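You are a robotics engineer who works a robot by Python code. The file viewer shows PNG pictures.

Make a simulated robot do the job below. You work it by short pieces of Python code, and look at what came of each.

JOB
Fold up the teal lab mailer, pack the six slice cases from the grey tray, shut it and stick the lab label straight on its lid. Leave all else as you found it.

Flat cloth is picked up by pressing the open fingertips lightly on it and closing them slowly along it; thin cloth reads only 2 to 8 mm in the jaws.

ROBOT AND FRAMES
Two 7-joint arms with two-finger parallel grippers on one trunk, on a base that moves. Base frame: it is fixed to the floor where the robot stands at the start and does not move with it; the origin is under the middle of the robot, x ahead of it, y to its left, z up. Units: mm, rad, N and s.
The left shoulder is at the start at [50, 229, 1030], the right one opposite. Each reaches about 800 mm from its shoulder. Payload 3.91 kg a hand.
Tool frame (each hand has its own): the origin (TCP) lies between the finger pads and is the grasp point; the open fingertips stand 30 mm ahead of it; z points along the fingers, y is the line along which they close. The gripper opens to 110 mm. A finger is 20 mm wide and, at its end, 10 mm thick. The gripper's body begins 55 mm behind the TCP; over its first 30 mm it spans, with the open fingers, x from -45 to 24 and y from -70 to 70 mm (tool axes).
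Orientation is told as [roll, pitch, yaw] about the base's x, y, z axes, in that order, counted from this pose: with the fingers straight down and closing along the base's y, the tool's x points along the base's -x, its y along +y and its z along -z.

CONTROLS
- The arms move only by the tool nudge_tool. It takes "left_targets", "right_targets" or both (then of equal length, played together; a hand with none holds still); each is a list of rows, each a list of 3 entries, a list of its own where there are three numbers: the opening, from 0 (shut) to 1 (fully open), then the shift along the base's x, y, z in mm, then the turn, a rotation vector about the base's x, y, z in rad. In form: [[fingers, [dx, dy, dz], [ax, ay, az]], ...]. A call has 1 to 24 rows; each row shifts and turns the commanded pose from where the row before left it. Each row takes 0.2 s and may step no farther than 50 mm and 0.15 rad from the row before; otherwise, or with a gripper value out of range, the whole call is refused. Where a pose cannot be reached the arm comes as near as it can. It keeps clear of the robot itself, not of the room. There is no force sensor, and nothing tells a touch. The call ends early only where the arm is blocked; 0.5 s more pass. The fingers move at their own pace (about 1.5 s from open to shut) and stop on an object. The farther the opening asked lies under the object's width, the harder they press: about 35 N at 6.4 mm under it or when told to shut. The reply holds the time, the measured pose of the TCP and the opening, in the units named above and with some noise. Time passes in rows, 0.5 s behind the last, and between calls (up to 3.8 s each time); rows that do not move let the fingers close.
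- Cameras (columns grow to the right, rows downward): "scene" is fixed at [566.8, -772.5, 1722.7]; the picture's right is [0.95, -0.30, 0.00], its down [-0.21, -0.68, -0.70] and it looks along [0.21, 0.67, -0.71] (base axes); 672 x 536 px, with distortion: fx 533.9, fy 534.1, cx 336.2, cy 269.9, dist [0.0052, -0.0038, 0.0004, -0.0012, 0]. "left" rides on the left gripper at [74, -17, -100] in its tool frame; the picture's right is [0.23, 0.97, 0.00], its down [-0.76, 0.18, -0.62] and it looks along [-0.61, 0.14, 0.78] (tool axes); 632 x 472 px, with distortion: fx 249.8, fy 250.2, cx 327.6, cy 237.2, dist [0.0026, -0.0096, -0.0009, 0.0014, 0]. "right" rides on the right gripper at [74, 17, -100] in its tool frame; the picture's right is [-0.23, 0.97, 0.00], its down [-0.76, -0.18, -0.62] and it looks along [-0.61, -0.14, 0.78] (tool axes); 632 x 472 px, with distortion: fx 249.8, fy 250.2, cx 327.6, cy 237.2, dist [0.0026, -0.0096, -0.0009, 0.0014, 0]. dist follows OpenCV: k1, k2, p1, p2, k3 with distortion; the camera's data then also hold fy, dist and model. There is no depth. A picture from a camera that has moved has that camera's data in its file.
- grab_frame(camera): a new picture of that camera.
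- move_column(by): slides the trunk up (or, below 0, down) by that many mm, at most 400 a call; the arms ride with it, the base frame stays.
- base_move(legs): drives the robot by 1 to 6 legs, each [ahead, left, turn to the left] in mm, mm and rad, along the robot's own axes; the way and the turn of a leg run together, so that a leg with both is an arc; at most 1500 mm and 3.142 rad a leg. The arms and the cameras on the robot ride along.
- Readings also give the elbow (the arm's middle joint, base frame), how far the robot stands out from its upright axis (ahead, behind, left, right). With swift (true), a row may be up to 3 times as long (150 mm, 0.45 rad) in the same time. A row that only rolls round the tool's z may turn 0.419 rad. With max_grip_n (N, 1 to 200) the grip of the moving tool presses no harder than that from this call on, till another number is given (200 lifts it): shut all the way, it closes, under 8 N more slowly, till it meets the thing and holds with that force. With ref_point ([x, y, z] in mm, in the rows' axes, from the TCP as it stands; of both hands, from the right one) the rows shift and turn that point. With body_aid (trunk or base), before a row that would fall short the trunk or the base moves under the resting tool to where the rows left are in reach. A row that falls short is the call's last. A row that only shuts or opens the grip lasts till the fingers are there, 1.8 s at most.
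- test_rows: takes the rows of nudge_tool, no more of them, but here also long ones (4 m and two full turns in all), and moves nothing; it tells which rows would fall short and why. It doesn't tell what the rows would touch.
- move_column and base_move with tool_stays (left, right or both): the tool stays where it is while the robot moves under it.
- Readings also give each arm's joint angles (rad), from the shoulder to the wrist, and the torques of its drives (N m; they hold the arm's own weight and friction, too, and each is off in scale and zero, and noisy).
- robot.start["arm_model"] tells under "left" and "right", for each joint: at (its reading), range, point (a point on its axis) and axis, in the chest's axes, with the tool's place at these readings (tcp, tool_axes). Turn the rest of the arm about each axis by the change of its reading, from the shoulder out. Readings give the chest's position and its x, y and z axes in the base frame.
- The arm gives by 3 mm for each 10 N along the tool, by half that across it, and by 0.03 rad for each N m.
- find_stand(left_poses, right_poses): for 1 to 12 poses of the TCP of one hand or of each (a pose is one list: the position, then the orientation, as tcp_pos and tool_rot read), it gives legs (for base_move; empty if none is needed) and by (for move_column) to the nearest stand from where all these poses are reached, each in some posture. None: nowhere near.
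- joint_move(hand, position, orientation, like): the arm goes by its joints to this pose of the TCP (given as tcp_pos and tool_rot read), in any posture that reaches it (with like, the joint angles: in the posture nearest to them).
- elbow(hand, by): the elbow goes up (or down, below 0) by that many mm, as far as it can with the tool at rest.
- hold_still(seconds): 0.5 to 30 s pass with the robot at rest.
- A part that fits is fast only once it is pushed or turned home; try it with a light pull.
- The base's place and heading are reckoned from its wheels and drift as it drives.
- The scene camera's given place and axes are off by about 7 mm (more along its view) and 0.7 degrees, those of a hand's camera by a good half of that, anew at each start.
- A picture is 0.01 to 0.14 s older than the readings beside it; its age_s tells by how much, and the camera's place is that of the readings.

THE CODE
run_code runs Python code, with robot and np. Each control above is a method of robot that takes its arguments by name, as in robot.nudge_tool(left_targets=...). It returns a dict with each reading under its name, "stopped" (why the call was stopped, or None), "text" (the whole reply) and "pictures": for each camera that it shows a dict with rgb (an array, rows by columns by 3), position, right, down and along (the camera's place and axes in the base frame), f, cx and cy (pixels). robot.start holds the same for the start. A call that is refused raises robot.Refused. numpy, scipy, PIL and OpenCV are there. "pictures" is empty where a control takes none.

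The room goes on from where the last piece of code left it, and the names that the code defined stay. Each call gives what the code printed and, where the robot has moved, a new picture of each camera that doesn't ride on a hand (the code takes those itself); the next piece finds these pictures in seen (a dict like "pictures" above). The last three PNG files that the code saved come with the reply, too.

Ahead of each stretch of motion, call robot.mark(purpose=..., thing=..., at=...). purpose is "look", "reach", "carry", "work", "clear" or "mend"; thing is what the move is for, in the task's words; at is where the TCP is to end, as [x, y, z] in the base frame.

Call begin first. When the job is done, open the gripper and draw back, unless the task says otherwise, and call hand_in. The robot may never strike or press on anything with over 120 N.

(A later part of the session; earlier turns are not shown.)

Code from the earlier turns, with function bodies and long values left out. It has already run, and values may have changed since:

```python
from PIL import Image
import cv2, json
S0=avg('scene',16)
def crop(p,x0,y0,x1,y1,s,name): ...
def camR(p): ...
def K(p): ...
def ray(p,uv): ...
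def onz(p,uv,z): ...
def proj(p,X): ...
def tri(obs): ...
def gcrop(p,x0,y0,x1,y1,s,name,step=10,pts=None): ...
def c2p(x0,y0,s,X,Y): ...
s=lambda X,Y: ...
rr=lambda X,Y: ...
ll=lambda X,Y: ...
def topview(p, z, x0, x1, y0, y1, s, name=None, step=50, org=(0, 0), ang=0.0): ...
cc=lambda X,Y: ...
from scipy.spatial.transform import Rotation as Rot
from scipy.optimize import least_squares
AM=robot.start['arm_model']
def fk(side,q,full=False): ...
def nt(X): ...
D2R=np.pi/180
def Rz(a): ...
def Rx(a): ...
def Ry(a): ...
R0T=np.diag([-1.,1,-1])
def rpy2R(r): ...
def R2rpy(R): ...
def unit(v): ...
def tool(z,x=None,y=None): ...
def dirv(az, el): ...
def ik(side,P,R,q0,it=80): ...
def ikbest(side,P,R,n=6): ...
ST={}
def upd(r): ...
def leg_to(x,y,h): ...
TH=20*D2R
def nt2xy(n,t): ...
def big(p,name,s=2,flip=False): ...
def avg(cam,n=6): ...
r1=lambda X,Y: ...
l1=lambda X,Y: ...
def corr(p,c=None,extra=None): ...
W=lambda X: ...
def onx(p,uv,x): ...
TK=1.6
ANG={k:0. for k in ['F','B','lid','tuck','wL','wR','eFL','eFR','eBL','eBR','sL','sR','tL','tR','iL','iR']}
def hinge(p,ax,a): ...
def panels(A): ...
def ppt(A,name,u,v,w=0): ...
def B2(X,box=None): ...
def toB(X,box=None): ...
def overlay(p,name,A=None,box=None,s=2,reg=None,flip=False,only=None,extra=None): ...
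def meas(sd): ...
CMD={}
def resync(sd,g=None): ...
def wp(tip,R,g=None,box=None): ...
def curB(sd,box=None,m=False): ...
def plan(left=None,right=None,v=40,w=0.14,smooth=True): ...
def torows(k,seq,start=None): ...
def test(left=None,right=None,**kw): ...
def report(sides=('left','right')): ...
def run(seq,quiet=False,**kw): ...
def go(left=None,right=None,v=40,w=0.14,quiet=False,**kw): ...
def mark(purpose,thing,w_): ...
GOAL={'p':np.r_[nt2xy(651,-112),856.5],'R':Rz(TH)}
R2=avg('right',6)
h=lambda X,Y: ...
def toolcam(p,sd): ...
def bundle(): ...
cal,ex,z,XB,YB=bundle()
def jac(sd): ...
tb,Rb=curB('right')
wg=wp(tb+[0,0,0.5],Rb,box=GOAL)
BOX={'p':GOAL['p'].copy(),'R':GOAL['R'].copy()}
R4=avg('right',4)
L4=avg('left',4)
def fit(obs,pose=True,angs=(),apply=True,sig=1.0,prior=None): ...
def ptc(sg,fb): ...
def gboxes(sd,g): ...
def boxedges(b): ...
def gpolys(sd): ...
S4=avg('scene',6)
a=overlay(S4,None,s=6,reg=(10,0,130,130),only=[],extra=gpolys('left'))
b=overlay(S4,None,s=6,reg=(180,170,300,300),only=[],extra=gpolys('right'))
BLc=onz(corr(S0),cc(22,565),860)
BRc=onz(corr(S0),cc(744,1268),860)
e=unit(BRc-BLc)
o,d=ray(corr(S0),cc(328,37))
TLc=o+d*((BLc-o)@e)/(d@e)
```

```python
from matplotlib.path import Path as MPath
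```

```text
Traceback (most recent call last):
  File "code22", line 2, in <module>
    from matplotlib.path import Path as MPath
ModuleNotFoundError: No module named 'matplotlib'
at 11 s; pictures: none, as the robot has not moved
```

```python
def gboxes(sd,g):
    o=55*g;c=17 if sd=='right' else -17
    return {'f+':[(-10,10),(o,o+10),(3,30)],'f-':[(-10,10),(-o-10,-o),(3,30)],
      'F+':[(-12,12),(o,o+15),(-46,3)],'F-':[(-12,12),(-o-15,-o),(-46,3)],
      'c+':[(-16,16),(o,o+15),(-66,-46)],'c-':[(-16,16),(-o-15,-o),(-66,-46)],
      'body':[(-26,24),(-56,56),(-80,-55)],'body2':[(-32,30),(-54,54),(-112,-78)],'aux':[(-46,-28),(-26,26),(-120,-62)],
      'cam':[(60,98),(c-20,c+20),(-128,-90)],'brk':[(30,80),(c-12,c+12),(-135,-110)],'wrist':[(-38,38),(-38,38),(-232,-112)]}
def sampoly(poly,st=6):
    poly=np.array(poly,float);pts=[]
    for a,b in zip(poly,np.roll(poly,-1,0)):
        n=max(1,int(np.linalg.norm(a-b)/3));pts+=list(a+(b-a)*np.arange(n)[:,None]/n)
    lo,hi=poly.min(0),poly.max(0)
    for x in np.arange(lo[0]+st/2,hi[0],st):
        for y in np.arange(lo[1]+st/2,hi[1],st):
            if cv2.pointPolygonTest(poly.astype(np.float32),(float(x),float(y)),False)>0: pts.append([x,y])
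    pts=np.array(pts);return np.c_[pts,np.full(len(pts),TK/2),np.ones(len(pts))]
SP={k:sampoly(v[1]) for k,v in panels(ANG).items()}
def Wi(X): return np.asarray(X,float)@Rz(TH).T
def quadpts(a,b,c,st=8):
    a,b,c=[np.array(x,float) for x in(a,b,c)];n=int(np.linalg.norm(b-a)/st)+2;m=int(np.linalg.norm(c-a)/st)+2
    I,J=np.meshgrid(np.linspace(0,1,n),np.linspace(0,1,m));return a+I.reshape(-1,1)*(b-a)+J.reshape(-1,1)*(c-a)
OBST={'card':Wi(np.vstack([quadpts((764,-490,860),(764,-912,860),(912,-490,1130)),quadpts((950,-570,860),(950,-830,860),(880,-570,1070)),quadpts((764,-488,862),(764,-912,862),(957,-488,862))])),
 'disp':np.vstack([quadpts((598,431,932),(708,433,932),(598,545,932)),quadpts((598,431,860),(708,433,860),(598,431,932)),quadpts((598,431,860),(598,545,860),(598,431,932)),quadpts((708,433,860),(708,545,860),(708,433,932)),quadpts((566,451,932),(598,451,932),(566,528,932))])}
def sdbox(Q,b):
    lo=np.array([x[0] for x in b]);hi=np.array([x[1] for x in b]);d=np.maximum(lo-Q,Q-hi)
    return np.linalg.norm(np.maximum(d,0),axis=1)+np.minimum(d.max(1),0)
def corners(b): return np.array([(x,y,z) for x in b[0] for y in b[1] for z in b[2]],float)
def gpts(sd,w_):
    return {k:w_[0]+np.vstack([corners(b),(corners(b)[:,None]+corners(b)[None]).reshape(-1,3)/2])@w_[1].T for k,b in gboxes(sd,w_[2]).items()}
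def clear(sd,w_,A=None,box=None,other=None,lim=15,skip=(),nobox=False):
    A=A or ANG;p,R,g=w_;out={};sets=dict(OBST)
    if not nobox:
        for k,(T,_) in panels(A).items(): sets[k]=B2((SP[k]@T.T)[:,:3],box)
    if other is not None: sets['hand']=np.vstack(list(gpts('left' if sd=='right' else 'right',other).values()))
    G=gboxes(sd,g)
    for k,X in sets.items():
        Q=(X-p)@R;Q=Q[(np.abs(Q[:,0]-25)<120)&(np.abs(Q[:,1])<120)&(np.abs(Q[:,2]+100)<180)]
        if len(Q)==0: continue
        for n,b in G.items():
            if k in skip and n[0] in 'fF': continue
            d=sdbox(Q,b).min()
            if d<lim and d<out.get(k,(1e9,))[0]: out[k]=(round(d),n)
    for n,X in gpts(sd,w_).items():
        Xw=X@Rz(TH);d=sdbox(Xw,[(605,1300),(-1040,415),(825,860)]).min()
        if d<lim and d<out.get('table',(1e9,))[0]: out['table']=(round(d),n)
    return out
def chest_at(n,t,z=None,yaw=0): return (np.r_[nt2xy(n,t),z or ST['chest position'][2]],Rz(TH+yaw*D2R))
def chest_now(): return (np.array(ST['chest position'],float),np.array(ST['chest axes']).T)
def follow(sd,ws,ch=None,q0=None,steps=4):
    ch=ch or chest_now();q=np.array(q0 if q0 is not None else ST[sd+'_joint angles']);out=[]
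    for w_ in ws:
        P=ch[1].T@(w_[0]-ch[0]);R=ch[1].T@w_[1];p0,r0=fk(sd,q);rv=Rot.from_matrix(R@r0.T).as_rotvec()
        n=max(1,int(np.linalg.norm(P-p0)/60),int(np.linalg.norm(rv)/.25))
        for j in range(1,n+1): q,ep,er,m=ik(sd,p0+(P-p0)*j/n,Rot.from_rotvec(rv*j/n).as_matrix()@r0,q,it=16 if j<n else 24)
        pts=fk(sd,q,True)[2]@ch[1].T+ch[0];out.append((q.copy(),ep,er,m,pts))
    return out
def segd(X,a,b):
    t=np.clip((X-a)@(b-a)/((b-a)@(b-a)),0,1);return np.linalg.norm(X-a-t[:,None]*(b-a),axis=1).min()
def showf(sd,ws,ch=None,q0=None):
    o=follow(sd,ws,ch,q0)
    for q,ep,er,m,pts in o: print(sd[0],q.round(2),'err',round(ep),round(er,2),'marg',round(m,2),'elbW',W(pts[3]).round(0),'card',round(min(segd(OBST['card'],pts[3],pts[5])-45,segd(OBST['card'],pts[1],pts[3])-55)))
    return o
def onpanel(A,name,u,v,Rl,g,box=None,w=0):
    "tool fixed to a panel: tip at flat-blank coords (u,v), axes Rl in flat-blank frame"
    T=panels(A)[name][0];return wp((T@np.array([u,v,TK/2+w,1]))[:3],T[:3,:3]@Rl,g,box)
def rolled(box,rho,pv=118.5):
    R=Rx(-rho*D2R);piv=np.array([0,pv,0]);return {'p':box['p']+box['R']@(piv-R@piv),'R':box['R']@R}
def AA(**k): A=dict(ANG);A.update(k);return A
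CH1=chest_at(296,-165)
for az,u_,v_ in [(-40,-112,40),(-45,-116,45),(-45,-112,55)]:
    RL=tool(dirv(az,0),x=dirv(az+90,0));print(az,u_,v_,clear('left',onpanel(ANG,'F',u_,v_,RL,0.02,GOAL),box=GOAL,skip=['F'],lim=25))
RL=tool(dirv(-42,0),x=dirv(48,0));LP=(-114,45)
ws=[wp([-230,230,90],tool(dirv(-40,35),x=dirv(60,0)),.5),onpanel(ANG,'F',LP[0]-55,LP[1]+50,RL,.4),onpanel(ANG,'F',*LP,RL,.02),onpanel(ANG,'F',*LP,RL,.02,GOAL),onpanel(ANG,'F',*LP,RL,.02,rolled(GOAL,20))]+[onpanel(AA(F=a),'F',*LP,RL,.02,GOAL) for a in (30,60,90,120)]
showf('left',ws,CH1);
```

```text
-40 -112 40 {'F': (12, 'c+'), 'eFL': (12, 'cam')}
-45 -116 45 {'F': (11, 'c-'), 'eFL': (9, 'cam')}
-45 -112 55 {'F': (8, 'c+'), 'eFL': (8, 'F-')}
l [ 1.19  2.57 -2.57  2.51  0.15  0.19 -1.46] err 97 0.28 marg 0.0 elbW [ 104.  242. 1313.] card 723
l [ 1.87  2.57 -2.57  2.48  0.17  0.48 -2.22] err 309 1.24 marg 0.0 elbW [ 108.  242. 1142.] card 723
l [ 2.11  2.57 -2.57  2.51  0.44  0.15 -2.49] err 366 1.33 marg 0.0 elbW [ 137.  242. 1087.] card 723
l [ 1.24  1.1  -2.57  2.41  1.18  1.56 -3.  ] err 245 0.81 marg 0.0 elbW [ 483.  335. 1168.] card 639
l [-0.03  0.93 -1.45  1.85  0.91  1.12 -1.95] err 0 0.0 marg 0.66 elbW [ 343.  301. 1032.] card 642
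l [ 0.02  1.19 -1.38  2.33  1.86  0.56 -2.61] err 0 0.0 marg 0.18 elbW [ 353.  344. 1098.] card 637
l [ 1.42  1.1  -2.5   2.48  2.69  0.55 -2.45] err 0 0.0 marg 0.03 elbW [ 494.  335. 1194.] card 616
l [ 1.96  0.77 -2.57  2.33  2.27  0.05 -1.19] err 90 0.23 marg 0.0 elbW [ 566.  271. 1305.] card 556
l [ 0.99  0.98 -1.52  1.91  2.03 -1.01 -0.78] err 0 0.0 marg 0.6 elbW [ 506.  310. 1130.] card 548
at 11 s; pictures: none, as the robot has not moved
```

```python
def aik(sd,P,R,psis=np.arange(-40,151,10)):
    g=1 if sd=='left' else -1;S=np.array([50,229.*g,0]);Wc=P-190*R[:,2];d=Wc-S;L=np.linalg.norm(d)
    a=np.array([20,0,-310.]);b=np.array([-19.5,0,-301.]);la,lb=np.linalg.norm(a),np.linalg.norm(b)
    c=(L*L-la*la-lb*lb)/(2*la*lb)
    if abs(c)>1: return []
    q4=np.arccos(c)+np.arctan2(20,310)+np.arctan2(19.5,301)
    w0=a+Ry(-q4)@b;e1=unit(w0);e2=unit(a-e1*(a@e1));M0=np.array([e1,e2,np.cross(e1,e2)]).T
    f1=unit(d);dn=np.array([-0.3,0,-1.]);dn=unit(dn-f1*(dn@f1));out_=np.cross(f1,dn)*g
    rg=np.array(AM[sd]['range']);res=[]
    for ps in psis:
        f2=np.cos(ps*D2R)*dn+np.sin(ps*D2R)*out_;Ru=np.array([f1,f2,np.cross(f1,f2)]).T@M0.T
        y,x,z=Rot.from_matrix(Ru).as_euler('YXZ')
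        Rw=(Ru@Ry(-q4)).T@R@R0T.T
        z1,yy,z2=Rot.from_matrix(Rw).as_euler('ZYZ')
        wrap=lambda t:(t+np.pi)%(2*np.pi)-np.pi
        for (y_,x_,z_) in [(y,x,z),(y+np.pi,np.pi-x,z+np.pi)]:
          for (a1,a2,a3) in [(z1,yy,z2),(z1+np.pi,-yy,z2+np.pi)]:
            q=wrap(np.array([-y_,g*x_,g*z_,q4,g*a1,-a2,g*a3]));m=np.minimum(q-rg[:,0],rg[:,1]-q).min()
            if m>0: res.append((m,ps,q))
    return res
import warnings;warnings.filterwarnings('ignore')
def scan(sd,ws,ch=None,br=None,ps=None):
    ch=ch or chest_now();outq=[]
    for w_ in ws:
        P=ch[1].T@(w_[0]-ch[0]);R=ch[1].T@w_[1];r=aik(sd,P,R);t='';best=None
        L=np.linalg.norm(P-190*R[:,2]-[50,229 if sd=='left' else -229,0])
        for sg in ([1,-1] if br is None else [br]):
            rr_=[x for x in r if x[2][5]*sg>0]
            if rr_:
                b=max(rr_,key=lambda x:min(x[0],.5)-.002*abs(x[1]-(ps if ps is not None else 55)));pts=fk(sd,b[2],True)[2]@ch[1].T+ch[0];best=b[2]
                t+=' | ps %d..%d @%d m%.2f %s card %d'%(min(x[1] for x in rr_),max(x[1] for x in rr_),b[1],b[0],b[2].round(1),min(segd(OBST['card'],pts[3],pts[5])-42,segd(OBST['card'],pts[1],pts[3])-55))
            else: t+=' | none'
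        print(sd[0],'L%d'%L,t);outq.append(best)
    return outq
q=np.array(ST['left_joint angles']);p_,R_=fk('left',q)
print([ (x[1],x[2].round(2)) for x in aik('left',p_,R_) if abs(x[2]-q).max()<.3])
q=np.array(ST['right_joint angles']);p_,R_=fk('right',q)
print([ (x[1],x[2].round(2)) for x in aik('right',p_,R_) if abs(x[2]-q).max()<.3])
scan('left',ws,CH1);
```

```text
[(np.int64(80), array([-0.03,  1.75,  0.29,  2.  ,  1.85, -1.73,  0.48])), (np.int64(90), array([ 0.08,  1.89,  0.08,  2.  ,  1.93, -1.59,  0.43])), (np.int64(100), array([ 0.09,  2.04, -0.02,  2.  ,  2.03, -1.45,  0.37]))]
[(np.int64(90), array([ 1.22,  0.39, -1.6 ,  1.61, -2.09,  1.4 , -1.69])), (np.int64(100), array([ 1.36,  0.38, -1.78,  1.61, -1.99,  1.29, -1.63])), (np.int64(110), array([ 1.48,  0.34, -1.94,  1.61, -1.89,  1.17, -1.58]))]
l L190  | none | none
l L374  | ps -40..110 @50 m0.56 [-0.5  0.8 -1.   2.   1.   0.9 -2.4] card 648 | ps -40..110 @50 m0.56 [-0.5  0.8 -1.   2.  -2.2 -0.9  0.7] card 648
l L379  | ps -40..110 @40 m0.50 [-0.4  0.7 -1.   1.9  1.1  0.7 -2.5] card 578 | ps -40..110 @50 m0.58 [-0.2  0.7 -1.2  1.9 -1.9 -0.8  0.5] card 578
l L373  | ps -20..130 @60 m0.50 [-0.7  0.8 -0.6  2.   0.4  0.6 -1.8] card 648 | ps -20..130 @80 m0.55 [-0.3  0.9 -1.1  2.  -2.3 -0.7  1. ] card 648
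l L398  | ps -20..130 @60 m0.57 [-0.6  0.7 -0.7  1.9  0.4  0.9 -1.5] card 645 | ps -20..130 @90 m0.62 [-0.   0.9 -1.4  1.9 -2.2 -1.1  1.2] card 645
l L276  | ps -20..120 @50 m0.18 [-0.8  0.7 -0.3  2.3 -2.3  0.2  1.2] card 640 | ps -20..120 @50 m0.18 [-0.8  0.7 -0.3  2.3  0.9 -0.2 -1.9] card 640
l L235  | ps -20..110 @50 m0.03 [-0.5  0.8 -0.3  2.5 -2.4  0.8  2. ] card 619 | ps -20..110 @50 m0.03 [-0.5  0.8 -0.3  2.5  0.8 -0.8 -1.2] card 619
l L285  | ps 0..120 @50 m0.21 [-0.1  0.8 -0.4  2.3 -1.9  1.3  2.3] card 586 | ps 0..120 @50 m0.21 [-0.1  0.8 -0.4  2.3  1.2 -1.3 -0.8] card 586
l L384  | ps 20..130 @60 m0.51 [ 0.4  0.8 -0.8  1.9 -1.4  1.4  2.5] card 551 | ps 20..120 @60 m0.59 [ 0.4  0.8 -0.8  1.9  1.7 -1.4 -0.6] card 551
at 11 s; pictures: none, as the robot has not moved
```

```python
def Lw(F,rho,az=-42,LP=(-114,45),g=0.):
    return onpanel(AA(F=F),'F',*LP,tool(dirv(az,0),x=dirv(az+90,0)),g,rolled(GOAL,rho))
def Rw_(B,lid,rho,az=80,RP=(215,-122),w=0,g=0.,back=0):
    d=dirv(az,0);return onpanel(AA(B=B,lid=lid,wR=w),'wR',RP[0]-back*d[0],RP[1]-back*d[1],tool(d,x=dirv(az-90,0)),g,rolled(GOAL,rho))
CH1=chest_at(276,-165)
for az,RP in [(80,(210,-122)),(72,(220,-122))]:
  print(az,RP)
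  for B,lid,rho,back,g in [(0,0,22,60,.45),(0,0,22,0,.45),(20,0,20,0,0),(45,0,14,0,0),(70,0,6,0,0),(90,0,0,0,0),(120,-30,0,0,0)]:
    w_=Rw_(B,lid,rho,az,RP,g=g,back=back)
    print(B,clear('right',w_,AA(B=B,lid=lid),rolled(GOAL,rho),skip=['wR'],lim=40),end=' ');scan('right',[w_],CH1,br=1)
scan('left',[Lw(0,0),Lw(0,22),Lw(20,14),Lw(40,6),Lw(55,0),Lw(70,0),Lw(90,0),Lw(120,0)],CH1);
```

```text
80 (210, -122)
0 {'card': (2, 'wrist')} r L523  | ps -40..130 @50 m0.88 [ 0.8  0.6 -0.7  1.2 -1.2  1.1  0.2] card 12
0 {'card': (15, 'wrist'), 'lid': (28, 'f-'), 'wR': (39, 'body'), 'eBR': (25, 'aux')} r L536  | ps -40..140 @50 m0.86 [ 0.8  0.5 -0.8  1.1 -1.2  1.   0.2] card 36
20 {'card': (25, 'wrist'), 'lid': (12, 'f+'), 'wR': (30, 'c-'), 'eBR': (25, 'aux')} r L524  | ps -40..140 @50 m0.88 [ 0.8  0.5 -0.8  1.2 -1.1  1.  -0.2] card 47
45 {'card': (29, 'wrist'), 'lid': (12, 'f+'), 'wR': (30, 'c-'), 'eBR': (25, 'aux')} r L508  | ps -40..130 @50 m0.92 [ 0.7  0.5 -0.7  1.3 -0.9  1.  -0.7] card 48
70 {'card': (30, 'wrist'), 'lid': (12, 'f+'), 'wR': (30, 'c-'), 'eBR': (25, 'aux')} r L495  | ps -30..130 @50 m0.93 [ 0.6  0.6 -0.7  1.4 -0.7  1.1 -1.3] card 44
90 {'card': (25, 'wrist'), 'lid': (12, 'f+'), 'wR': (30, 'c-'), 'eBR': (25, 'aux')} r L490  | ps -30..130 @50 m0.82 [ 0.4  0.6 -0.6  1.4 -0.6  1.2 -1.7] card 46
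120 {'lid': (12, 'f+'), 'wR': (30, 'c-'), 'eBR': (23, 'aux')} r L466  | ps -20..130 @50 m0.85 [ 0.3  0.6 -0.6  1.5 -0.7  1.2 -1.8] card 71
72 (220, -122)
0 {'card': (25, 'wrist')} r L498  | ps -40..130 @50 m1.02 [ 0.7  0.6 -0.7  1.4 -1.3  0.9  0.3] card 36
0 {'card': (26, 'wrist'), 'lid': (27, 'f+'), 'wR': (38, 'body'), 'eBR': (19, 'aux')} r L518  | ps -40..140 @50 m0.89 [ 0.7  0.5 -0.8  1.2 -1.3  0.9  0.2] card 50
20 {'card': (33, 'wrist'), 'lid': (11, 'f-'), 'wR': (29, 'c-'), 'eBR': (19, 'aux')} r L510  | ps -40..140 @50 m0.90 [ 0.7  0.5 -0.7  1.3 -1.1  0.8 -0.1] card 57
45 {'card': (33, 'wrist'), 'lid': (11, 'f-'), 'wR': (29, 'c-'), 'eBR': (19, 'aux')} r L501  | ps -40..130 @50 m0.93 [ 0.7  0.5 -0.7  1.3 -0.8  0.9 -0.8] card 54
70 {'card': (32, 'wrist'), 'lid': (11, 'f-'), 'wR': (29, 'c-'), 'eBR': (19, 'aux')} r L498  | ps -40..130 @50 m0.96 [ 0.5  0.6 -0.7  1.4 -0.6  1.1 -1.4] card 45
90 {'card': (22, 'wrist'), 'lid': (11, 'f-'), 'wR': (29, 'c-'), 'eBR': (19, 'aux'), 'table': (28, 'wrist')} r L500  | ps -30..130 @50 m0.77 [ 0.4  0.6 -0.7  1.4 -0.5  1.2 -1.8] card 41
120 {'lid': (11, 'f-'), 'wR': (29, 'c-'), 'eBR': (17, 'aux'), 'table': (18, 'wrist')} r L478  | ps -30..130 @50 m0.80 [ 0.3  0.6 -0.6  1.5 -0.5  1.2 -1.9] card 65
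l L375  | ps -20..130 @60 m0.56 [-0.6  0.8 -0.6  2.   0.4  0.5 -1.8] card 648 | ps -20..130 @80 m0.56 [-0.3  0.9 -1.1  2.  -2.2 -0.7  1. ] card 648
l L402  | ps -20..130 @50 m0.54 [-0.6  0.6 -0.6  1.8  0.2  0.8 -1.3] card 644 | ps -20..130 @80 m0.50 [-0.2  0.9 -1.2  1.8 -2.4 -1.   1.3] card 644
l L329  | ps -20..130 @60 m0.38 [-0.7  0.8 -0.4  2.1  0.1  0.3 -1.1] card 655 | ps -20..130 @80 m0.38 [-0.4  1.  -0.8  2.1 -2.2 -0.5  1.4] card 655
l L269  | ps -20..120 @50 m0.15 [-0.7  0.7 -0.2  2.4 -2.1  0.4  1.4] card 644 | ps -20..120 @50 m0.15 [-0.7  0.7 -0.2  2.4  1.1 -0.4 -1.8] card 644
l L246  | ps -20..110 @50 m0.07 [-0.5  0.8 -0.3  2.4 -2.4  0.8  1.9] card 624 | ps -20..110 @50 m0.07 [-0.5  0.8 -0.3  2.4  0.8 -0.8 -1.2] card 624
l L256  | ps -20..90 @50 m0.11 [-0.3  0.8 -0.3  2.4 -2.2  1.   2.1] card 610 | ps -20..110 @50 m0.11 [-0.3  0.8 -0.3  2.4  1.  -1.  -1. ] card 610
l L302  | ps 0..120 @50 m0.27 [ 0.   0.8 -0.4  2.2 -1.9  1.3  2.3] card 586 | ps 0..120 @50 m0.27 [ 0.   0.8 -0.4  2.2  1.3 -1.3 -0.8] card 586
l L401  | ps 20..130 @60 m0.53 [ 0.5  0.8 -0.8  1.8 -1.4  1.4  2.5] card 551 | ps 20..120 @60 m0.58 [ 0.5  0.8 -0.8  1.8  1.7 -1.4 -0.7] card 551
at 11 s; pictures: none, as the robot has not moved
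```

```python
GOAL={'p':np.r_[nt2xy(651,-97),860.],'R':Rz(TH)}
tb,Rb=curB('right',GOAL)
wa=wp(tb+[5,-5,35],Rb,.6,GOAL);wb=wp([60,-120,130],tool(dirv(25,55),x=dirv(-100,0)),.5,GOAL)
wc=wp([90,-175,170],tool(dirv(55,30),x=dirv(-35,0)),.5,GOAL)
print(Rot.from_matrix(wc[1]@wa[1].T).as_rotvec()/D2R)
scan('right',[wa,wb,wc]);
test(right=[wa,wb,wc]);
print(Rw_(0,0,22,72,(220,-122))[1].T@GOAL['R'])
```

```text
[-15.31724267 -77.95201073 131.33339969]
r L443  | ps -10..150 @90 m0.56 [ 1.3  0.4 -1.6  1.7 -2.   1.4 -1.7] card 306 | ps -10..150 @90 m0.56 [ 1.3  0.4 -1.6  1.7  1.1 -1.4  1.4] card 306
r L371  | ps 20..140 @50 m0.40 [ 0.7  0.5 -0.7  2.  -2.5  1.5  2.5] card 314 | ps -20..140 @60 m0.55 [ 0.8  0.6 -0.9  2.   0.8 -1.4 -0.5] card 313
r L418  | ps -40..140 @50 m0.75 [ 0.6  0.8 -0.5  1.8 -1.7  1.   1. ] card 216 | ps -40..140 @50 m0.75 [ 0.6  0.8 -0.5  1.8  1.5 -1.  -2.1] card 216
right hand would fall short: row 3 (row 3: joint 3, 5, 7 at its end (1 is at the shoulder); short by 24.0 mm and 0.332 rad; another posture of the arm reaches the last pose; with body_aid the robot looks for a place from which the rows are in reach)
[[ 0.95105652 -0.28651557  0.1157598 ]
 [ 0.         -0.37460659 -0.92718385]
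 [ 0.30901699  0.88180425 -0.35627204]]
at 11 s; pictures: scene
```

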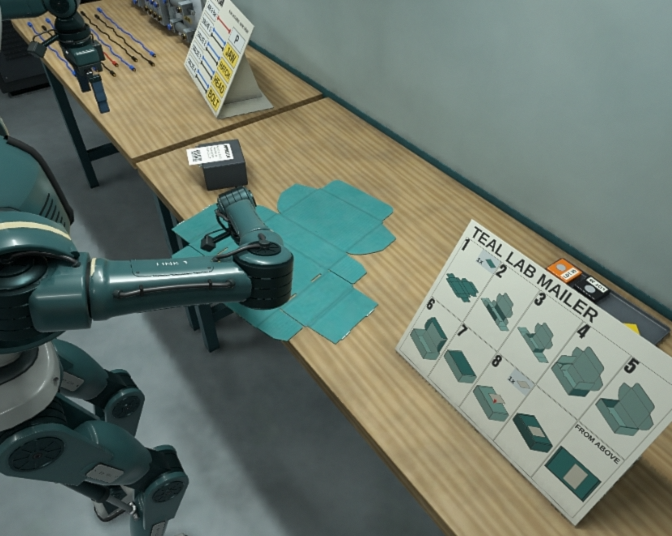

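```python
wa=wp(tb+[5,-5,30],Rb,.6,GOAL)
wb=wp([50,-105,110],tool(dirv(30,62),x=dirv(95,0)),.5,GOAL)
wc=wp([95,-180,170],tool(dirv(58,28),x=dirv(-32,0)),.5,GOAL)
scan('right',[wa,wb,wc],br=1);
r=test(right=[wa,wb,wc])
if 'short' not in r['text']:
    mark('clear','teal lab mailer',wc)
    go(right=[wa,wb,wc],v=[25,45,45],w=.148)
    xy=nt2xy(241,-150);leg=leg_to(xy[0],xy[1],TH);print(leg)
    mark('reach','teal lab mailer',Lw(0,0))
    before={k:meas(k) for k in CMD}
    r=upd(robot.base_move(legs=[[55.,-45.,0.]]));print(r['text'])
    resync('left');resync('right')
    S5=avg('scene',6);L5=avg('left',4);R5=avg('right',4)
    overlay(L5,'l.png');overlay(R5,'r.png');overlay(S5,'s.png',s=4,reg=(130,130,450,380))
```

```text
r L444  | ps -10..150 @90 m0.57 [ 1.3  0.4 -1.6  1.6 -2.   1.4 -1.7] card 305
r L390  | ps 20..140 @60 m0.52 [ 0.9  0.6 -0.9  1.9 -2.3  1.5 -0.7] card 307
r L434  | ps -40..140 @50 m0.82 [ 0.6  0.8 -0.5  1.7 -1.5  1.   0.9] card 200
every row is in reach
right tipB [  23.3 -151.9  171.9] errB [0.  1.1 1.9] rerr [-0.001  0.002  0.003] open 55.4 q [ 1.    1.04 -1.12  1.7  -1.16  0.62  0.78] elb [-395. -386.  289.]
[50.46528241248371, -46.55391057262489, -0.0009341496011340822]
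t: 19.8
left_tcp_pos: [459.7, 450.6, 1155.7]
left_tool_rot: [0.001, 0.0, 0.346]
left_opening: 109.8
left_joint angles: [0.059, 1.864, 0.129, 1.995, 1.916, -1.618, 0.442]
left_joint torques: [7.13, 10.67, 3.84, -1.8, 0.04, -0.04, -0.02]
left_elbow: [161.5, 460.1, 1324.7]
right_tcp_pos: [858.3, -52.5, 1045.5]
right_tool_rot: [-1.08, 0.002, 2.939]
right_opening: 55.4
right_joint angles: [1.002, 1.045, -1.122, 1.693, -1.164, 0.625, 0.771]
right_joint torques: [9.89, 4.69, 6.81, 2.16, 0.31, -0.49, -0.13]
right_elbow: [627.5, -448.6, 1147.2]
trunk travel left (down, up): [-452.0, 51.0]
robot x, y, heading: [276.7, -54.2, 0.349]
stands out: [578.0, 295.0, 593.0, 557.0]
chest position: [276.9, -54.5, 1232.1]
chest axes: [[0.9407, 0.3394, -0.0004], [-0.3394, 0.9407, 0.0003], [0.0005, -0.0001, 1.0]]
at 20 s; pictures: scene, l.png, r.png, s.png
```

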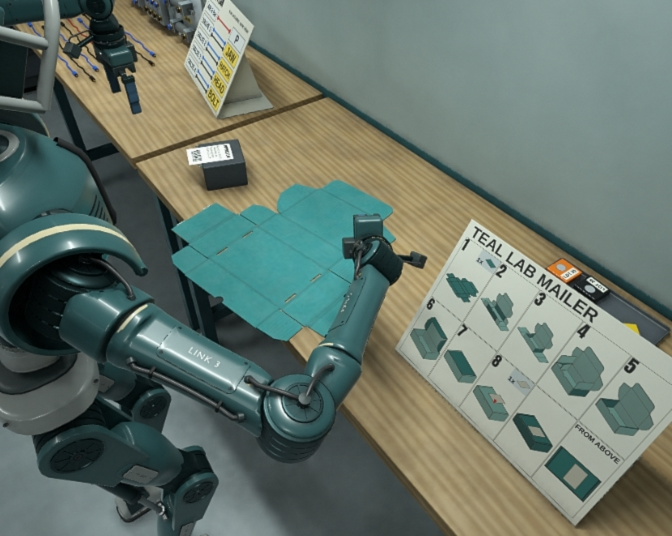

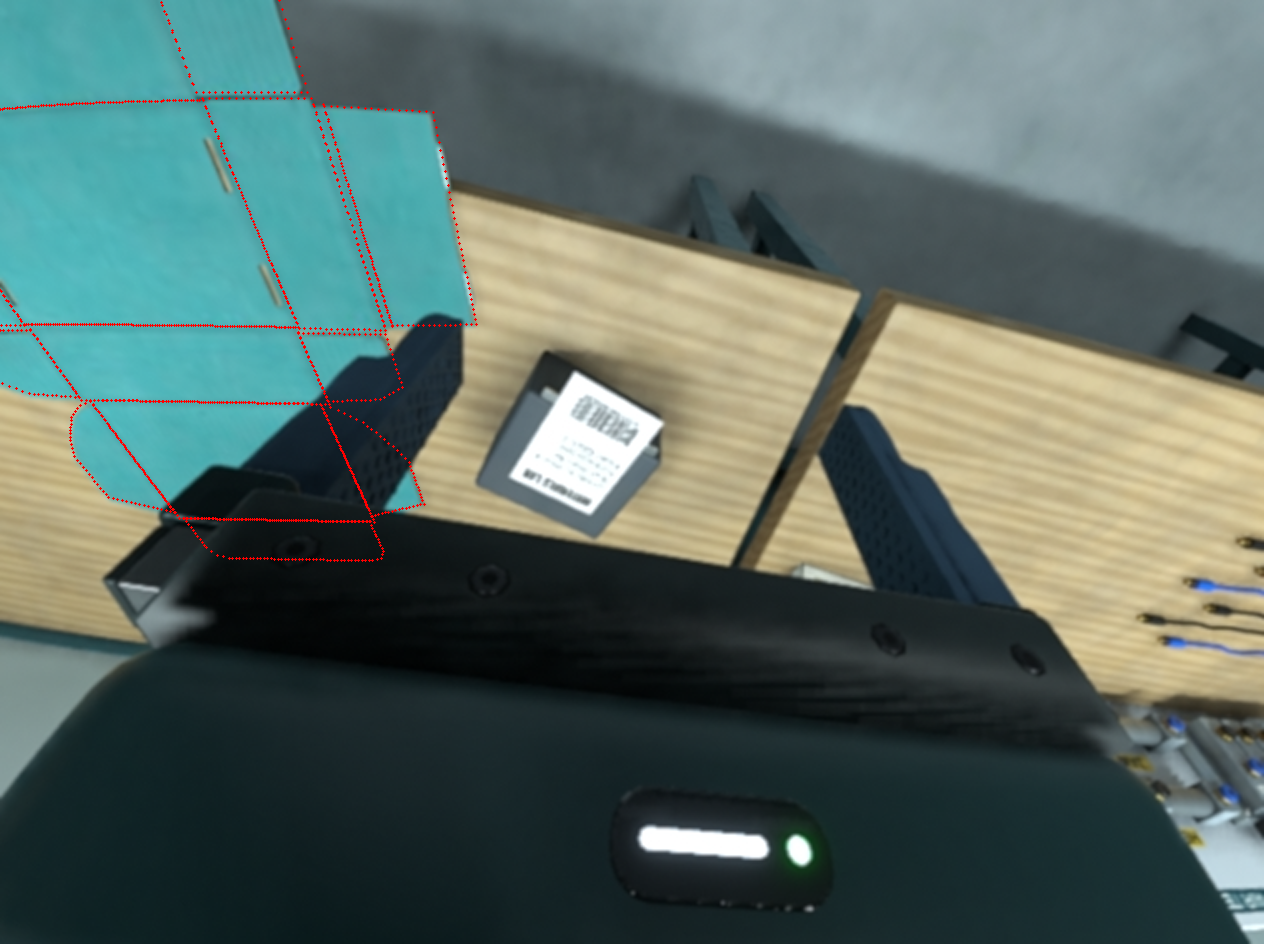

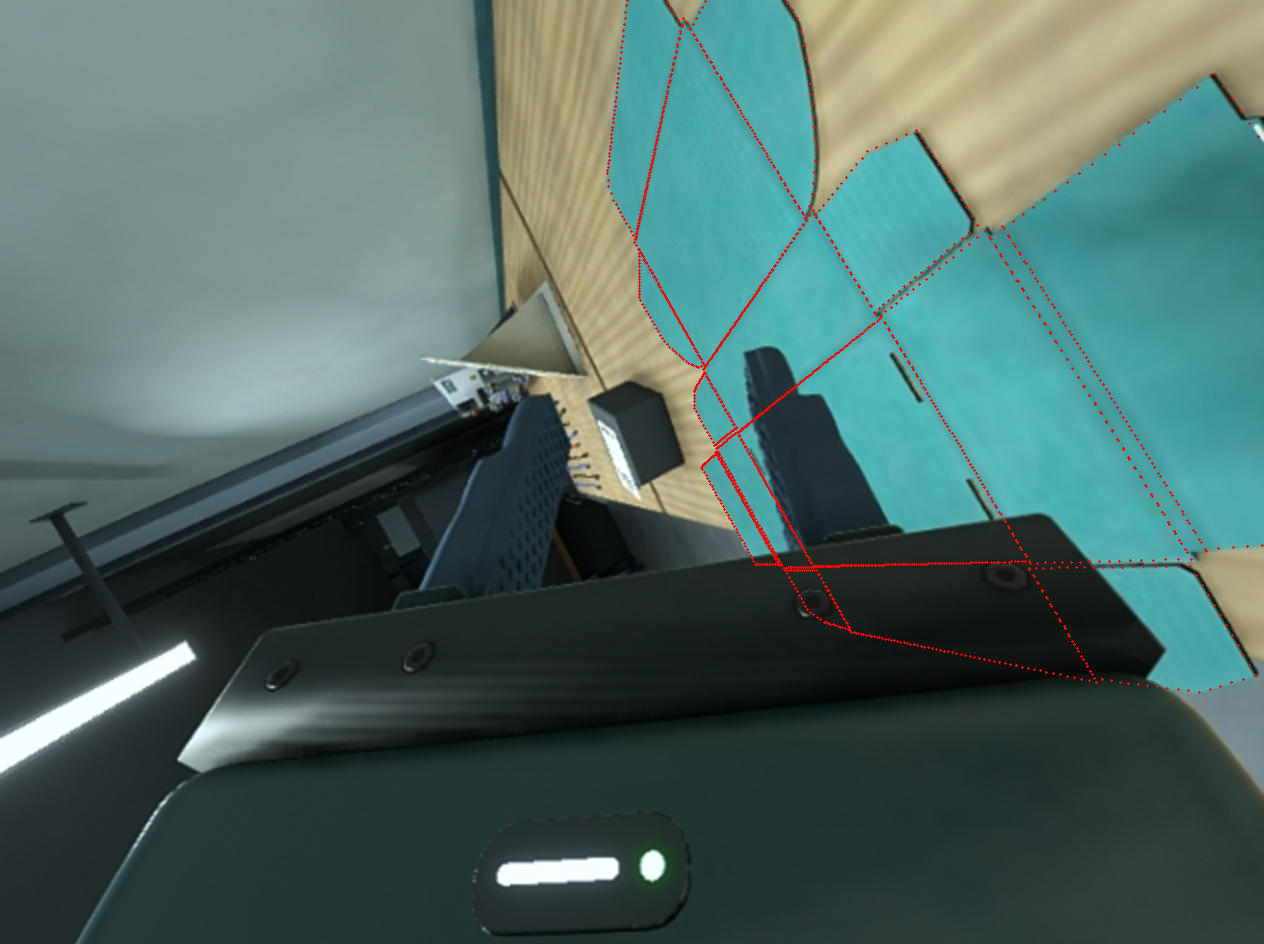

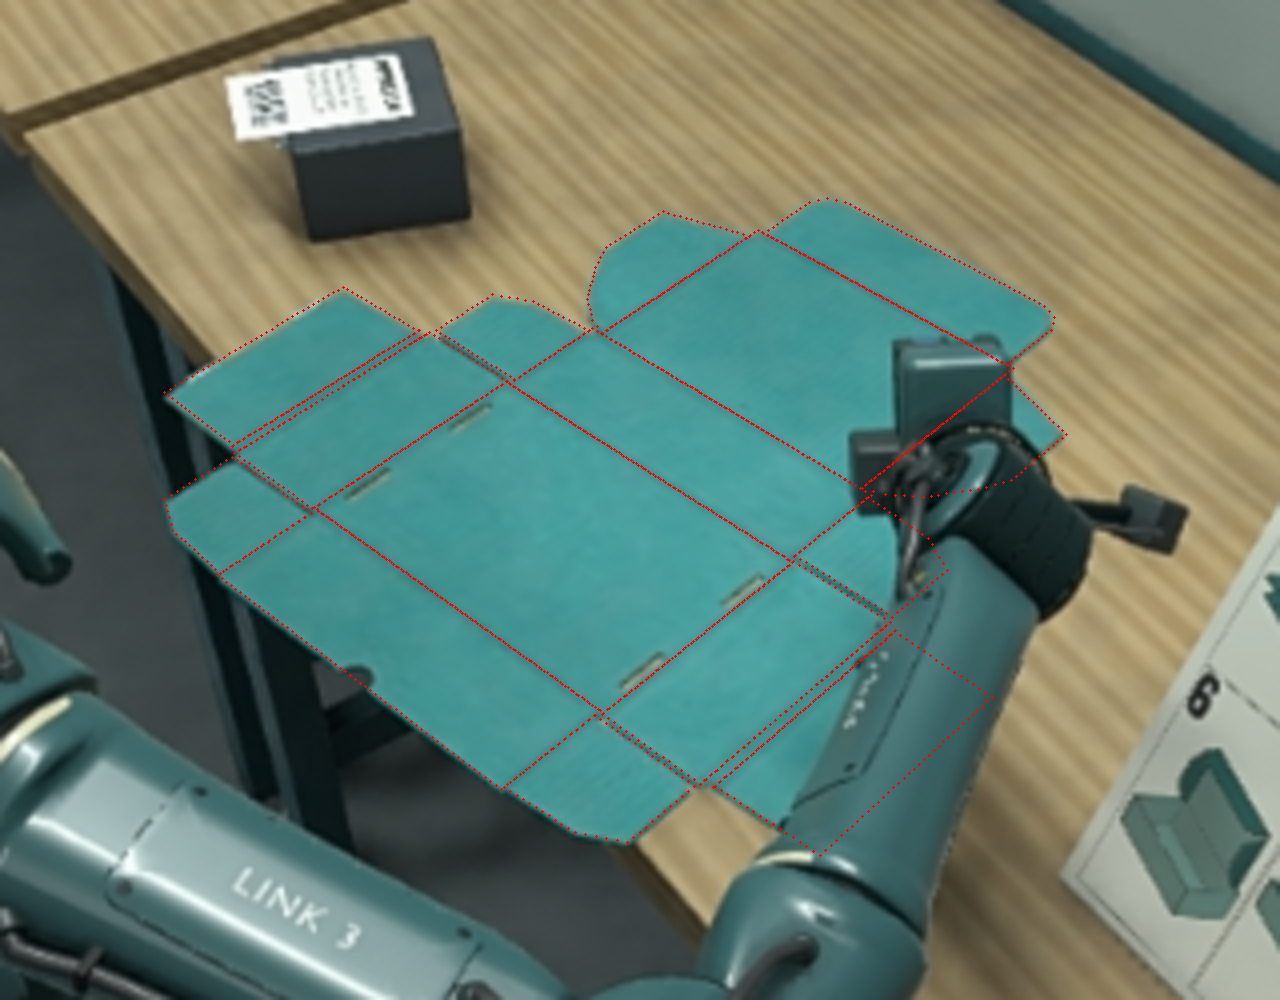

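```python
RL=tool(dirv(-42,0),x=dirv(48,0));LP=(-114,45)
la=wp([-120,290,150],tool(dirv(-42,58),x=dirv(95,0)),.5,GOAL)
lb=wp([-165,160,40],tool(dirv(-35,18),x=dirv(55,0)),.4,GOAL)
lc=onpanel(ANG,'F',LP[0]-48,LP[1]+43,RL,.4);ld=onpanel(ANG,'F',*LP,RL,.4)
for w_ in [la,lb,lc,ld]: print(clear('left',w_,skip=['F']))
scan('left',[la,lb,lc,ld,Lw(0,0),Lw(0,22),Lw(25,14),Lw(55,0),Lw(90,0),Lw(120,0)]);
test(left=[la,lb,lc,ld,Lw(0,0),Lw(0,22),Lw(25,14),Lw(55,0),Lw(90,0),Lw(120,0)]);
```

```text
{}
{}
{}
{'F': (14, 'body'), 'eFL': (13, 'cam')}
l L244  | ps 20..150 @50 m0.06 [-0.8  0.9  0.9  2.4 -1.6  1.5  1.9] card 769 | ps 20..150 @50 m0.06 [-0.8  0.9  0.9  2.4  1.5 -1.5 -1.3] card 769
l L283  | ps 10..130 @20 m0.20 [-0.9 -0.2  0.5  2.3 -1.5  1.1 -0. ] card 769 | ps 60..130 @130 m0.20 [-0.3  1.5 -1.2  2.3 -1.7 -0.8  0.7] card 769
l L376  | ps -40..110 @40 m0.57 [-0.5  0.7 -0.9  1.9  1.   0.7 -2.4] card 638 | ps -40..110 @50 m0.57 [-0.3  0.7 -1.1  1.9 -2.  -0.8  0.6] card 638
l L390  | ps -40..120 @30 m0.57 [-0.4  0.5 -0.8  1.9  1.   0.5 -2.4] card 578 | ps -40..120 @50 m0.63 [-0.1  0.6 -1.1  1.9 -1.8 -0.7  0.5] card 578
l L380  | ps -20..130 @50 m0.58 [-0.6  0.7 -0.5  1.9  0.2  0.5 -1.5] card 660 | ps -20..130 @70 m0.52 [-0.3  0.9 -0.9  1.9 -2.3 -0.6  1.1] card 660
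l L407  | ps -20..130 @50 m0.65 [-0.5  0.6 -0.6  1.8  0.2  0.8 -1.3] card 657 | ps -20..130 @80 m0.58 [-0.1  0.9 -1.2  1.8 -2.3 -1.   1.4] card 657
l L323  | ps -20..120 @50 m0.36 [-0.7  0.7 -0.3  2.2 -0.7  0.2 -0.1] card 669 | ps -20..120 @70 m0.36 [-0.5  0.9 -0.6  2.2 -2.4 -0.3  1.7] card 669
l L265  | ps -20..120 @50 m0.14 [-0.3  0.8 -0.4  2.4 -2.3  0.8  2. ] card 636 | ps -20..120 @50 m0.14 [-0.3  0.8 -0.4  2.4  0.8 -0.8 -1.2] card 636
l L330  | ps 0..120 @50 m0.38 [ 0.2  0.7 -0.5  2.1 -1.9  1.3  2.3] card 600 | ps 0..120 @50 m0.38 [ 0.2  0.7 -0.5  2.1  1.3 -1.3 -0.8] card 600
l L431  | ps 20..130 @60 m0.56 [ 0.6  0.7 -0.8  1.7 -1.4  1.5  2.4] card 566 | ps 20..120 @60 m0.56 [ 0.6  0.7 -0.8  1.7  1.7 -1.5 -0.7] card 566
left hand would fall short: row 2, 3, 4, 5 (row 2: joint 4 at its end (1 is at the shoulder); short by 160.0 mm and 0.82 rad; another posture of the arm reaches the last pose; with body_aid the robot looks for a place from which the rows are in reach)
at 20 s; pictures: scene
```

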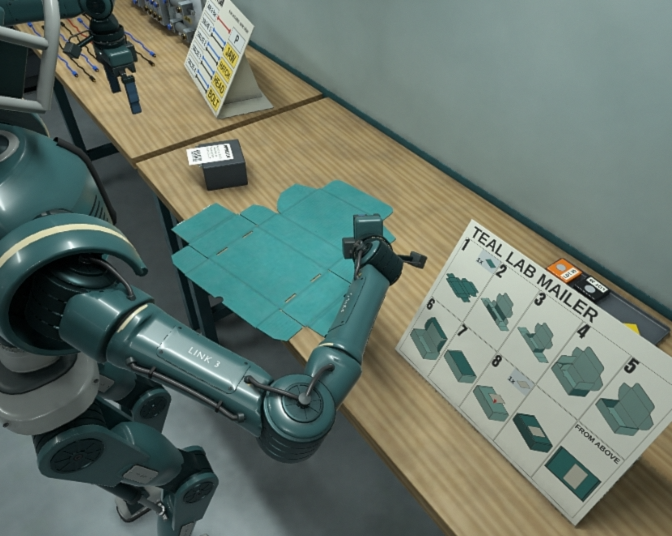

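```python
def jpath(sd,q1,g,A=None,n=10,other=None,q0=None,box=None):
    q0=np.array(ST[sd+'_joint angles'] if q0 is None else q0);ch=chest_now()
    for f in np.linspace(0,1,n+1):
        p,R=fk(sd,q0+(q1-q0)*f);w_=(ch[0]+ch[1]@p,ch[1]@R,g)
        print(round(f,1),toB(w_[0]+30*w_[1][:,2],box).round(0),(BOX['R'].T@w_[1][:,2]).round(2),clear(sd,w_,A,box,lim=50,other=other))
qt=scan('left',[lc],br=1)[0]
jpath('left',qt,.4)
```

```text
l L376  | ps -40..110 @40 m0.57 [-0.5  0.7 -0.9  1.9  1.   0.7 -2.4] card 638
0.0 [-21. 412. 266.] [-0.  0. -1.] {}
0.1 [  7. 395. 201.] [ 0.07 -0.14 -0.99] {}
0.2 [ 23. 373. 138.] [ 0.14 -0.27 -0.95] {}
0.3 [ 28. 346.  80.] [ 0.21 -0.39 -0.9 ] {'disp': (15, 'f+')}
0.4 [ 22. 314.  29.] [ 0.29 -0.5  -0.82] {'disp': (27, 'F+'), 'iL': (42, 'f-'), 'table': (21, 'f-')}
0.5 [  6. 277. -11.] [ 0.36 -0.59 -0.73] {'disp': (45, 'body'), 'iL': (6, 'f-'), 'table': (-16, 'f-')}
0.6 [-19. 237. -39.] [ 0.43 -0.66 -0.61] {'sL': (47, 'f+'), 'tL': (41, 'f+'), 'iL': (-7, 'F+'), 'table': (-17, 'f+')}
0.7 [-51. 195. -52.] [ 0.51 -0.72 -0.48] {'eFL': (35, 'F+'), 'sL': (19, 'F+'), 'tL': (14, 'F+'), 'iL': (-7, 'F+'), 'table': (-11, 'f+')}
0.8 [-87. 154. -49.] [ 0.59 -0.74 -0.33] {'floor': (35, 'f+'), 'F': (37, 'f+'), 'eFL': (-3, 'F+'), 'sL': (12, 'F+'), 'tL': (13, 'F+'), 'iL': (15, 'F+'), 'table': (10, 'f+')}
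0.9 [-125.  118.  -31.] [ 0.66 -0.73 -0.16] {'floor': (34, 'f+'), 'F': (-1, 'f+'), 'eFL': (-5, 'F+'), 'sL': (33, 'f+'), 'table': (47, 'f+')}
1.0 [-162.   89.    1.] [ 0.74 -0.67  0.  ] {'F': (23, 'f-'), 'eFL': (30, 'f-')}
at 20 s; pictures: none, as the robot has not moved
```

```python
for tip,az,el,psi in [([-215,230,70],-35,5,40),([-200,190,90],-35,-5,50),([-190,220,130],-35,-5,50)]:
    lm=wp(tip,tool(dirv(az,el),x=dirv(az+90,0)),.4,GOAL)
    qt=scan('left',[lm],br=1,ps=psi)[0]
    if qt is not None: jpath('left',qt,.4,n=8)
```

```text
l L335  | ps 10..60 @40 m0.21 [-0.9 -0.1  0.8  2.1 -1.   1.3 -0.2] card 769
0.0 [-21. 412. 266.] [-0.  0. -1.] {}
0.1 [ 75. 388. 225.] [ 0.4  -0.16 -0.9 ] {}
0.2 [141. 378. 221.] [ 0.73 -0.27 -0.63] {}
0.4 [164. 390. 236.] [ 0.92 -0.28 -0.27] {}
0.5 [139. 411. 250.] [ 0.97 -0.25  0.07] {}
0.6 [ 78. 418. 246.] [ 0.92 -0.27  0.3 ] {}
0.8 [ -0. 397. 213.] [ 0.85 -0.39  0.35] {}
0.9 [-88. 357. 150.] [ 0.79 -0.57  0.21] {}
1.0 [-196.  312.   70.] [ 0.68 -0.73 -0.09] {}
l L331  | ps 20..150 @150 m0.39 [-0.2  1.5 -1.4  2.1  1.   1.3 -2.1] card 769
0.0 [-21. 412. 266.] [-0.  0. -1.] {}
0.1 [ 17. 397. 193.] [ 0.13 -0.12 -0.98] {}
0.2 [ 37. 381. 127.] [ 0.26 -0.24 -0.93] {}
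0.4 [ 37. 360.  73.] [ 0.38 -0.37 -0.85] {'disp': (14, 'f+')}
0.5 [ 16. 334.  35.] [ 0.47 -0.5  -0.73] {'disp': (34, 'F+'), 'table': (16, 'f-')}
0.6 [-22. 306.  17.] [ 0.53 -0.63 -0.57] {'iL': (31, 'f-'), 'table': (13, 'f-')}
0.8 [-74. 281.  21.] [ 0.58 -0.73 -0.38] {'iL': (21, 'f-'), 'table': (46, 'f+')}
0.9 [-131.  267.   47.] [ 0.62 -0.77 -0.15] {}
1.0 [-188.  271.   91.] [ 0.68 -0.73  0.09] {}
l L309  | ps 10..150 @30 m0.23 [-0.9 -0.2  0.8  2.2 -1.   1.4 -0.1] card 769
0.0 [-21. 412. 266.] [-0.  0. -1.] {}
0.1 [ 73. 381. 228.] [ 0.4  -0.18 -0.9 ] {}
0.2 [138. 364. 232.] [ 0.73 -0.31 -0.61] {}
0.4 [159. 373. 259.] [ 0.92 -0.32 -0.22] {}
0.5 [133. 395. 284.] [ 0.95 -0.27  0.15] {}
0.6 [ 70. 406. 290.] [ 0.87 -0.27  0.41] {}
0.8 [ -7. 387. 266.] [ 0.79 -0.38  0.49] {}
0.9 [-85. 345. 209.] [ 0.74 -0.56  0.37] {}
1.0 [-173.  297.  130.] [ 0.68 -0.73  0.09] {}
at 20 s; pictures: none, as the robot has not moved
```

```python
l1_=wp([30,230,150],tool(dirv(-42,55),x=dirv(90,0)),.5,GOAL)
l2_=wp([-10,100,100],tool(dirv(-38,20),x=dirv(55,0)),.4,GOAL)
l3_=wp([-140,60,50],tool(dirv(-32,4),x=dirv(58,0)),.4,GOAL)
for w_ in [l1_,l2_,l3_]: print(clear('left',w_,lim=40))
scan('left',[l1_,l2_,l3_])
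test(left=[l1_,l2_,l3_,lc,ld,Lw(0,0),Lw(0,22),Lw(25,14),Lw(55,0),Lw(90,0),Lw(120,0)]);
for lm in [l2_,l3_]:
    qt=scan('left',[lm],br=1,ps=50)[0]
    if qt is not None: jpath('left',qt,.4,n=8)
```

```text
{}
{}
{'F': (26, 'f-'), 'eFL': (19, 'f-')}
l L326  | ps 10..150 @50 m0.37 [ 0.2  1.  -0.   2.1 -1.9  1.4  2. ] card 732 | ps 10..130 @50 m0.37 [ 0.2  1.  -0.   2.1  1.3 -1.4 -1.1] card 732
l L274  | ps -20..110 @50 m0.17 [-0.4  0.8 -0.2  2.3 -2.4  0.5  1.5] card 661 | ps -20..110 @50 m0.17 [-0.4  0.8 -0.2  2.3  0.7 -0.5 -1.6] card 661
l L308  | ps -20..120 @50 m0.30 [-0.7  0.8 -0.5  2.2  0.9  0.4 -2.4] card 679 | ps -20..120 @50 m0.30 [-0.7  0.8 -0.5  2.2 -2.2 -0.4  0.8] card 679
left hand would fall short: row 2, 3, 4, 5, 6, 7, 8, 9, 10, 11 (row 2: joint 1, 2 at its end (1 is at the shoulder); short by 9.0 mm and 0.052 rad; another posture of the arm reaches the last pose; with body_aid the robot looks for a place from which the rows are in reach)
l L274  | ps -20..110 @50 m0.17 [-0.4  0.8 -0.2  2.3 -2.4  0.5  1.5] card 661
0.0 [-21. 412. 266.] [-0.  0. -1.] {}
0.1 [ 71. 444. 231.] [ 0.4   0.14 -0.9 ] {}
0.2 [141. 444. 233.] [ 0.74  0.16 -0.65] {}
0.4 [174. 406. 255.] [ 0.95  0.03 -0.32] {}
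0.5 [163. 337. 273.] [ 0.98 -0.22 -0.04] {}
0.6 [116. 258. 266.] [ 0.86 -0.5   0.1 ] {}
0.8 [ 54. 190. 228.] [ 0.7  -0.71  0.07] {}
0.9 [  3. 149. 165.] [ 0.59 -0.8  -0.11] {}
1.0 [-22. 144. 100.] [ 0.6  -0.72 -0.34] {}
l L308  | ps -20..120 @50 m0.30 [-0.7  0.8 -0.5  2.2  0.9  0.4 -2.4] card 679
0.0 [-21. 412. 266.] [-0.  0. -1.] {}
0.1 [  2. 385. 186.] [ 0.06 -0.15 -0.99] {}
0.2 [  6. 351. 114.] [ 0.13 -0.3  -0.94] {}
0.4 [ -5. 310.  54.] [ 0.19 -0.45 -0.87] {'table': (49, 'f-')}
0.5 [-29. 265.  12.] [ 0.27 -0.59 -0.76] {'iL': (0, 'f-'), 'table': (12, 'f+')}
0.6 [-60. 220.  -9.] [ 0.36 -0.7  -0.62] {'eFL': (29, 'f-'), 'sL': (24, 'f+'), 'tL': (18, 'f+'), 'iL': (0, 'f+'), 'table': (-2, 'f+')}
0.8 [-95. 179.  -8.] [ 0.46 -0.76 -0.45] {'eFL': (6, 'f+'), 'sL': (4, 'f+'), 'tL': (6, 'f+'), 'iL': (10, 'f+'), 'table': (22, 'f+')}
0.9 [-128.  148.   13.] [ 0.59 -0.77 -0.26] {'F': (27, 'f-'), 'eFL': (5, 'f-'), 'sL': (47, 'f+')}
1.0 [-157.  131.   50.] [ 0.72 -0.69 -0.07] {'F': (26, 'f-'), 'eFL': (19, 'f-')}
at 20 s; pictures: scene
```

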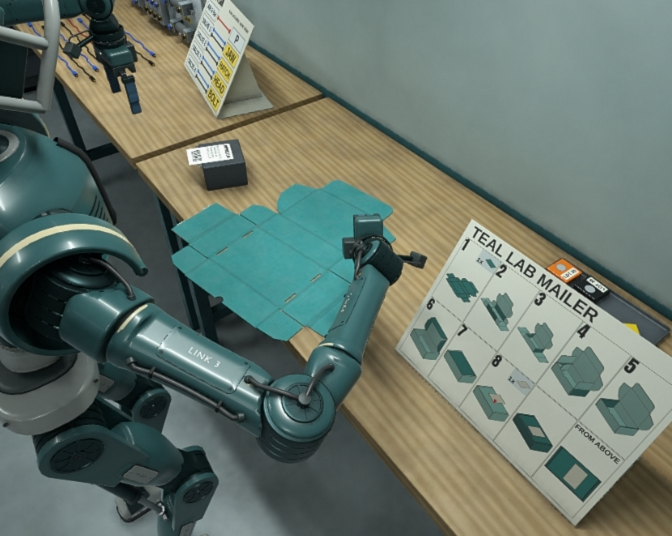

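```python
l2_=wp([-50,80,105],tool(dirv(-38,14),x=dirv(52,0)),.4,GOAL)
ch=chest_now()
def sols(sd,w_,ps):
    ch=chest_now();return [x for x in aik(sd,ch[1].T@(w_[0]-ch[0]),ch[1].T@w_[1],ps)]
for x in sols('left',l2_,[30,40,50,60]): print(x[1],x[2].round(2))
qt=[x[2] for x in sols('left',l2_,[40]) if x[2][4]>-0.5][0]
jpath('left',qt,1.0,n=10)
```

```text
30 [-0.6   0.43 -0.05  2.4   0.98 -0.51 -2.24]
30 [-0.6   0.43 -0.05  2.4  -2.16  0.51  0.91]
40 [-0.59  0.59 -0.13  2.4   0.82 -0.38 -2.  ]
40 [-0.59  0.59 -0.13  2.4  -2.32  0.38  1.15]
50 [-0.55  0.75 -0.22  2.4   0.49 -0.27 -1.58]
50 [-0.55  0.75 -0.22  2.4  -2.66  0.27  1.56]
60 [-0.49  0.91 -0.33  2.4  -0.08 -0.24 -0.94]
0.0 [-21. 412. 266.] [-0.  0. -1.] {}
0.1 [ -9. 393. 214.] [ 0.04 -0.09 -1.  ] {}
0.2 [ -3. 367. 166.] [ 0.08 -0.19 -0.98] {}
0.3 [ -4. 337. 125.] [ 0.13 -0.29 -0.95] {}
0.4 [ -9. 303.  93.] [ 0.18 -0.4  -0.9 ] {'disp': (37, 'f+')}
0.5 [-18. 267.  70.] [ 0.23 -0.51 -0.83] {}
0.6 [-29. 231.  58.] [ 0.3  -0.6  -0.74] {'tL': (50, 'f-'), 'iL': (30, 'f-'), 'table': (50, 'f-')}
0.7 [-40. 198.  56.] [ 0.37 -0.68 -0.64] {'eFL': (23, 'f-'), 'sL': (27, 'f-'), 'tL': (23, 'f-'), 'iL': (18, 'f-'), 'table': (40, 'f-')}
0.8 [-51. 169.  64.] [ 0.45 -0.73 -0.51] {'eFL': (10, 'f-'), 'sL': (12, 'f-'), 'tL': (15, 'f-'), 'iL': (18, 'f-'), 'table': (34, 'f-')}
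0.9 [-59. 146.  81.] [ 0.53 -0.76 -0.38] {'floor': (43, 'f-'), 'F': (42, 'f-'), 'eFL': (19, 'f-'), 'sL': (19, 'f-'), 'tL': (31, 'F-'), 'iL': (33, 'F-'), 'table': (31, 'f-')}
1.0 [-65. 132. 105.] [ 0.62 -0.74 -0.24] {'floor': (46, 'f-'), 'F': (46, 'f-'), 'eFL': (41, 'f-'), 'sL': (41, 'f-'), 'tL': (47, 'F-'), 'iL': (50, 'F-'), 'table': (43, 'f-')}
at 20 s; pictures: none, as the robot has not moved
```

```python
l2_=wp([20,70,145],tool(dirv(-38,18),x=dirv(54,0)),.4,GOAL)
for x in sols('left',l2_,[30,40,50]): print(x[1],x[2].round(2))
qt=[x[2] for x in sols('left',l2_,[40]) if x[2][4]>-0.5][0]
jpath('left',qt,1.0,n=10,other=tuple(CMD['right']))
```

```text
30 [-0.21  0.48 -0.14  2.37  0.72 -0.78 -1.78]
30 [-0.21  0.48 -0.14  2.37 -2.42  0.78  1.36]
40 [-0.17  0.64 -0.23  2.37  0.64 -0.68 -1.59]
40 [-0.17  0.64 -0.23  2.37 -2.5   0.68  1.55]
50 [-0.11  0.79 -0.34  2.37  0.52 -0.59 -1.36]
50 [-0.11  0.79 -0.34  2.37 -2.63  0.59  1.78]
0.0 [-21. 412. 266.] [-0.  0. -1.] {}
0.1 [ -6. 401. 224.] [ 0.06 -0.06 -1.  ] {}
0.2 [  6. 383. 185.] [ 0.12 -0.13 -0.98] {}
0.3 [ 14. 358. 151.] [ 0.19 -0.2  -0.96] {}
0.4 [ 19. 327. 124.] [ 0.26 -0.29 -0.92] {}
0.5 [ 21. 292. 104.] [ 0.32 -0.38 -0.87] {'disp': (44, 'f+')}
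0.6 [ 21. 253.  93.] [ 0.38 -0.47 -0.8 ] {}
0.7 [ 19. 214.  91.] [ 0.45 -0.55 -0.7 ] {'iL': (49, 'f-'), 'table': (50, 'f-')}
0.8 [ 14. 175.  99.] [ 0.51 -0.63 -0.59] {'sL': (48, 'f-'), 'tL': (48, 'f-'), 'iL': (48, 'f-'), 'table': (48, 'f-')}
0.9 [  8. 139. 118.] [ 0.56 -0.69 -0.46] {}
1.0 [  2. 108. 145.] [ 0.61 -0.73 -0.31] {}
at 20 s; pictures: none, as the robot has not moved
```

```python
def jmove(sd,w_,like):
    r=upd(robot.joint_move(hand=sd,position=[float(x) for x in w_[0]],orientation=[float(x) for x in R2rpy(w_[1])],like=[float(x) for x in like]))
    CMD[sd]=[np.array(w_[0]),w_[1],CMD[sd][2]];print(r['stopped'],r['t']);report([sd]);return r
mark('reach','front wall of the mailer',ld)
jmove('left',l2_,qt)
l3_=wp([-135,65,62],tool(dirv(-32,6),x=dirv(58,0)),.4,GOAL)
test(left=[l3_,lc,ld,Lw(0,0),Lw(0,22),Lw(25,14),Lw(55,0),Lw(90,0),Lw(120,0)]);
```

```text
None 22.7
left tipB [  2.5 106.1 146. ] errB [ 0.5 -1.   1. ] rerr [0.001 0.    0.002] open 109.8 q [-0.15  0.69 -0.26  2.37  0.61 -0.66 -1.52] elb [-323.  484.  128.]
left hand would fall short: row 2, 3 (row 2: the arm would meet the robot's body; short by 54.0 mm and 0.07 rad; another posture of the arm reaches the last pose; with body_aid the robot looks for a place from which the rows are in reach)
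at 23 s; pictures: scene
```

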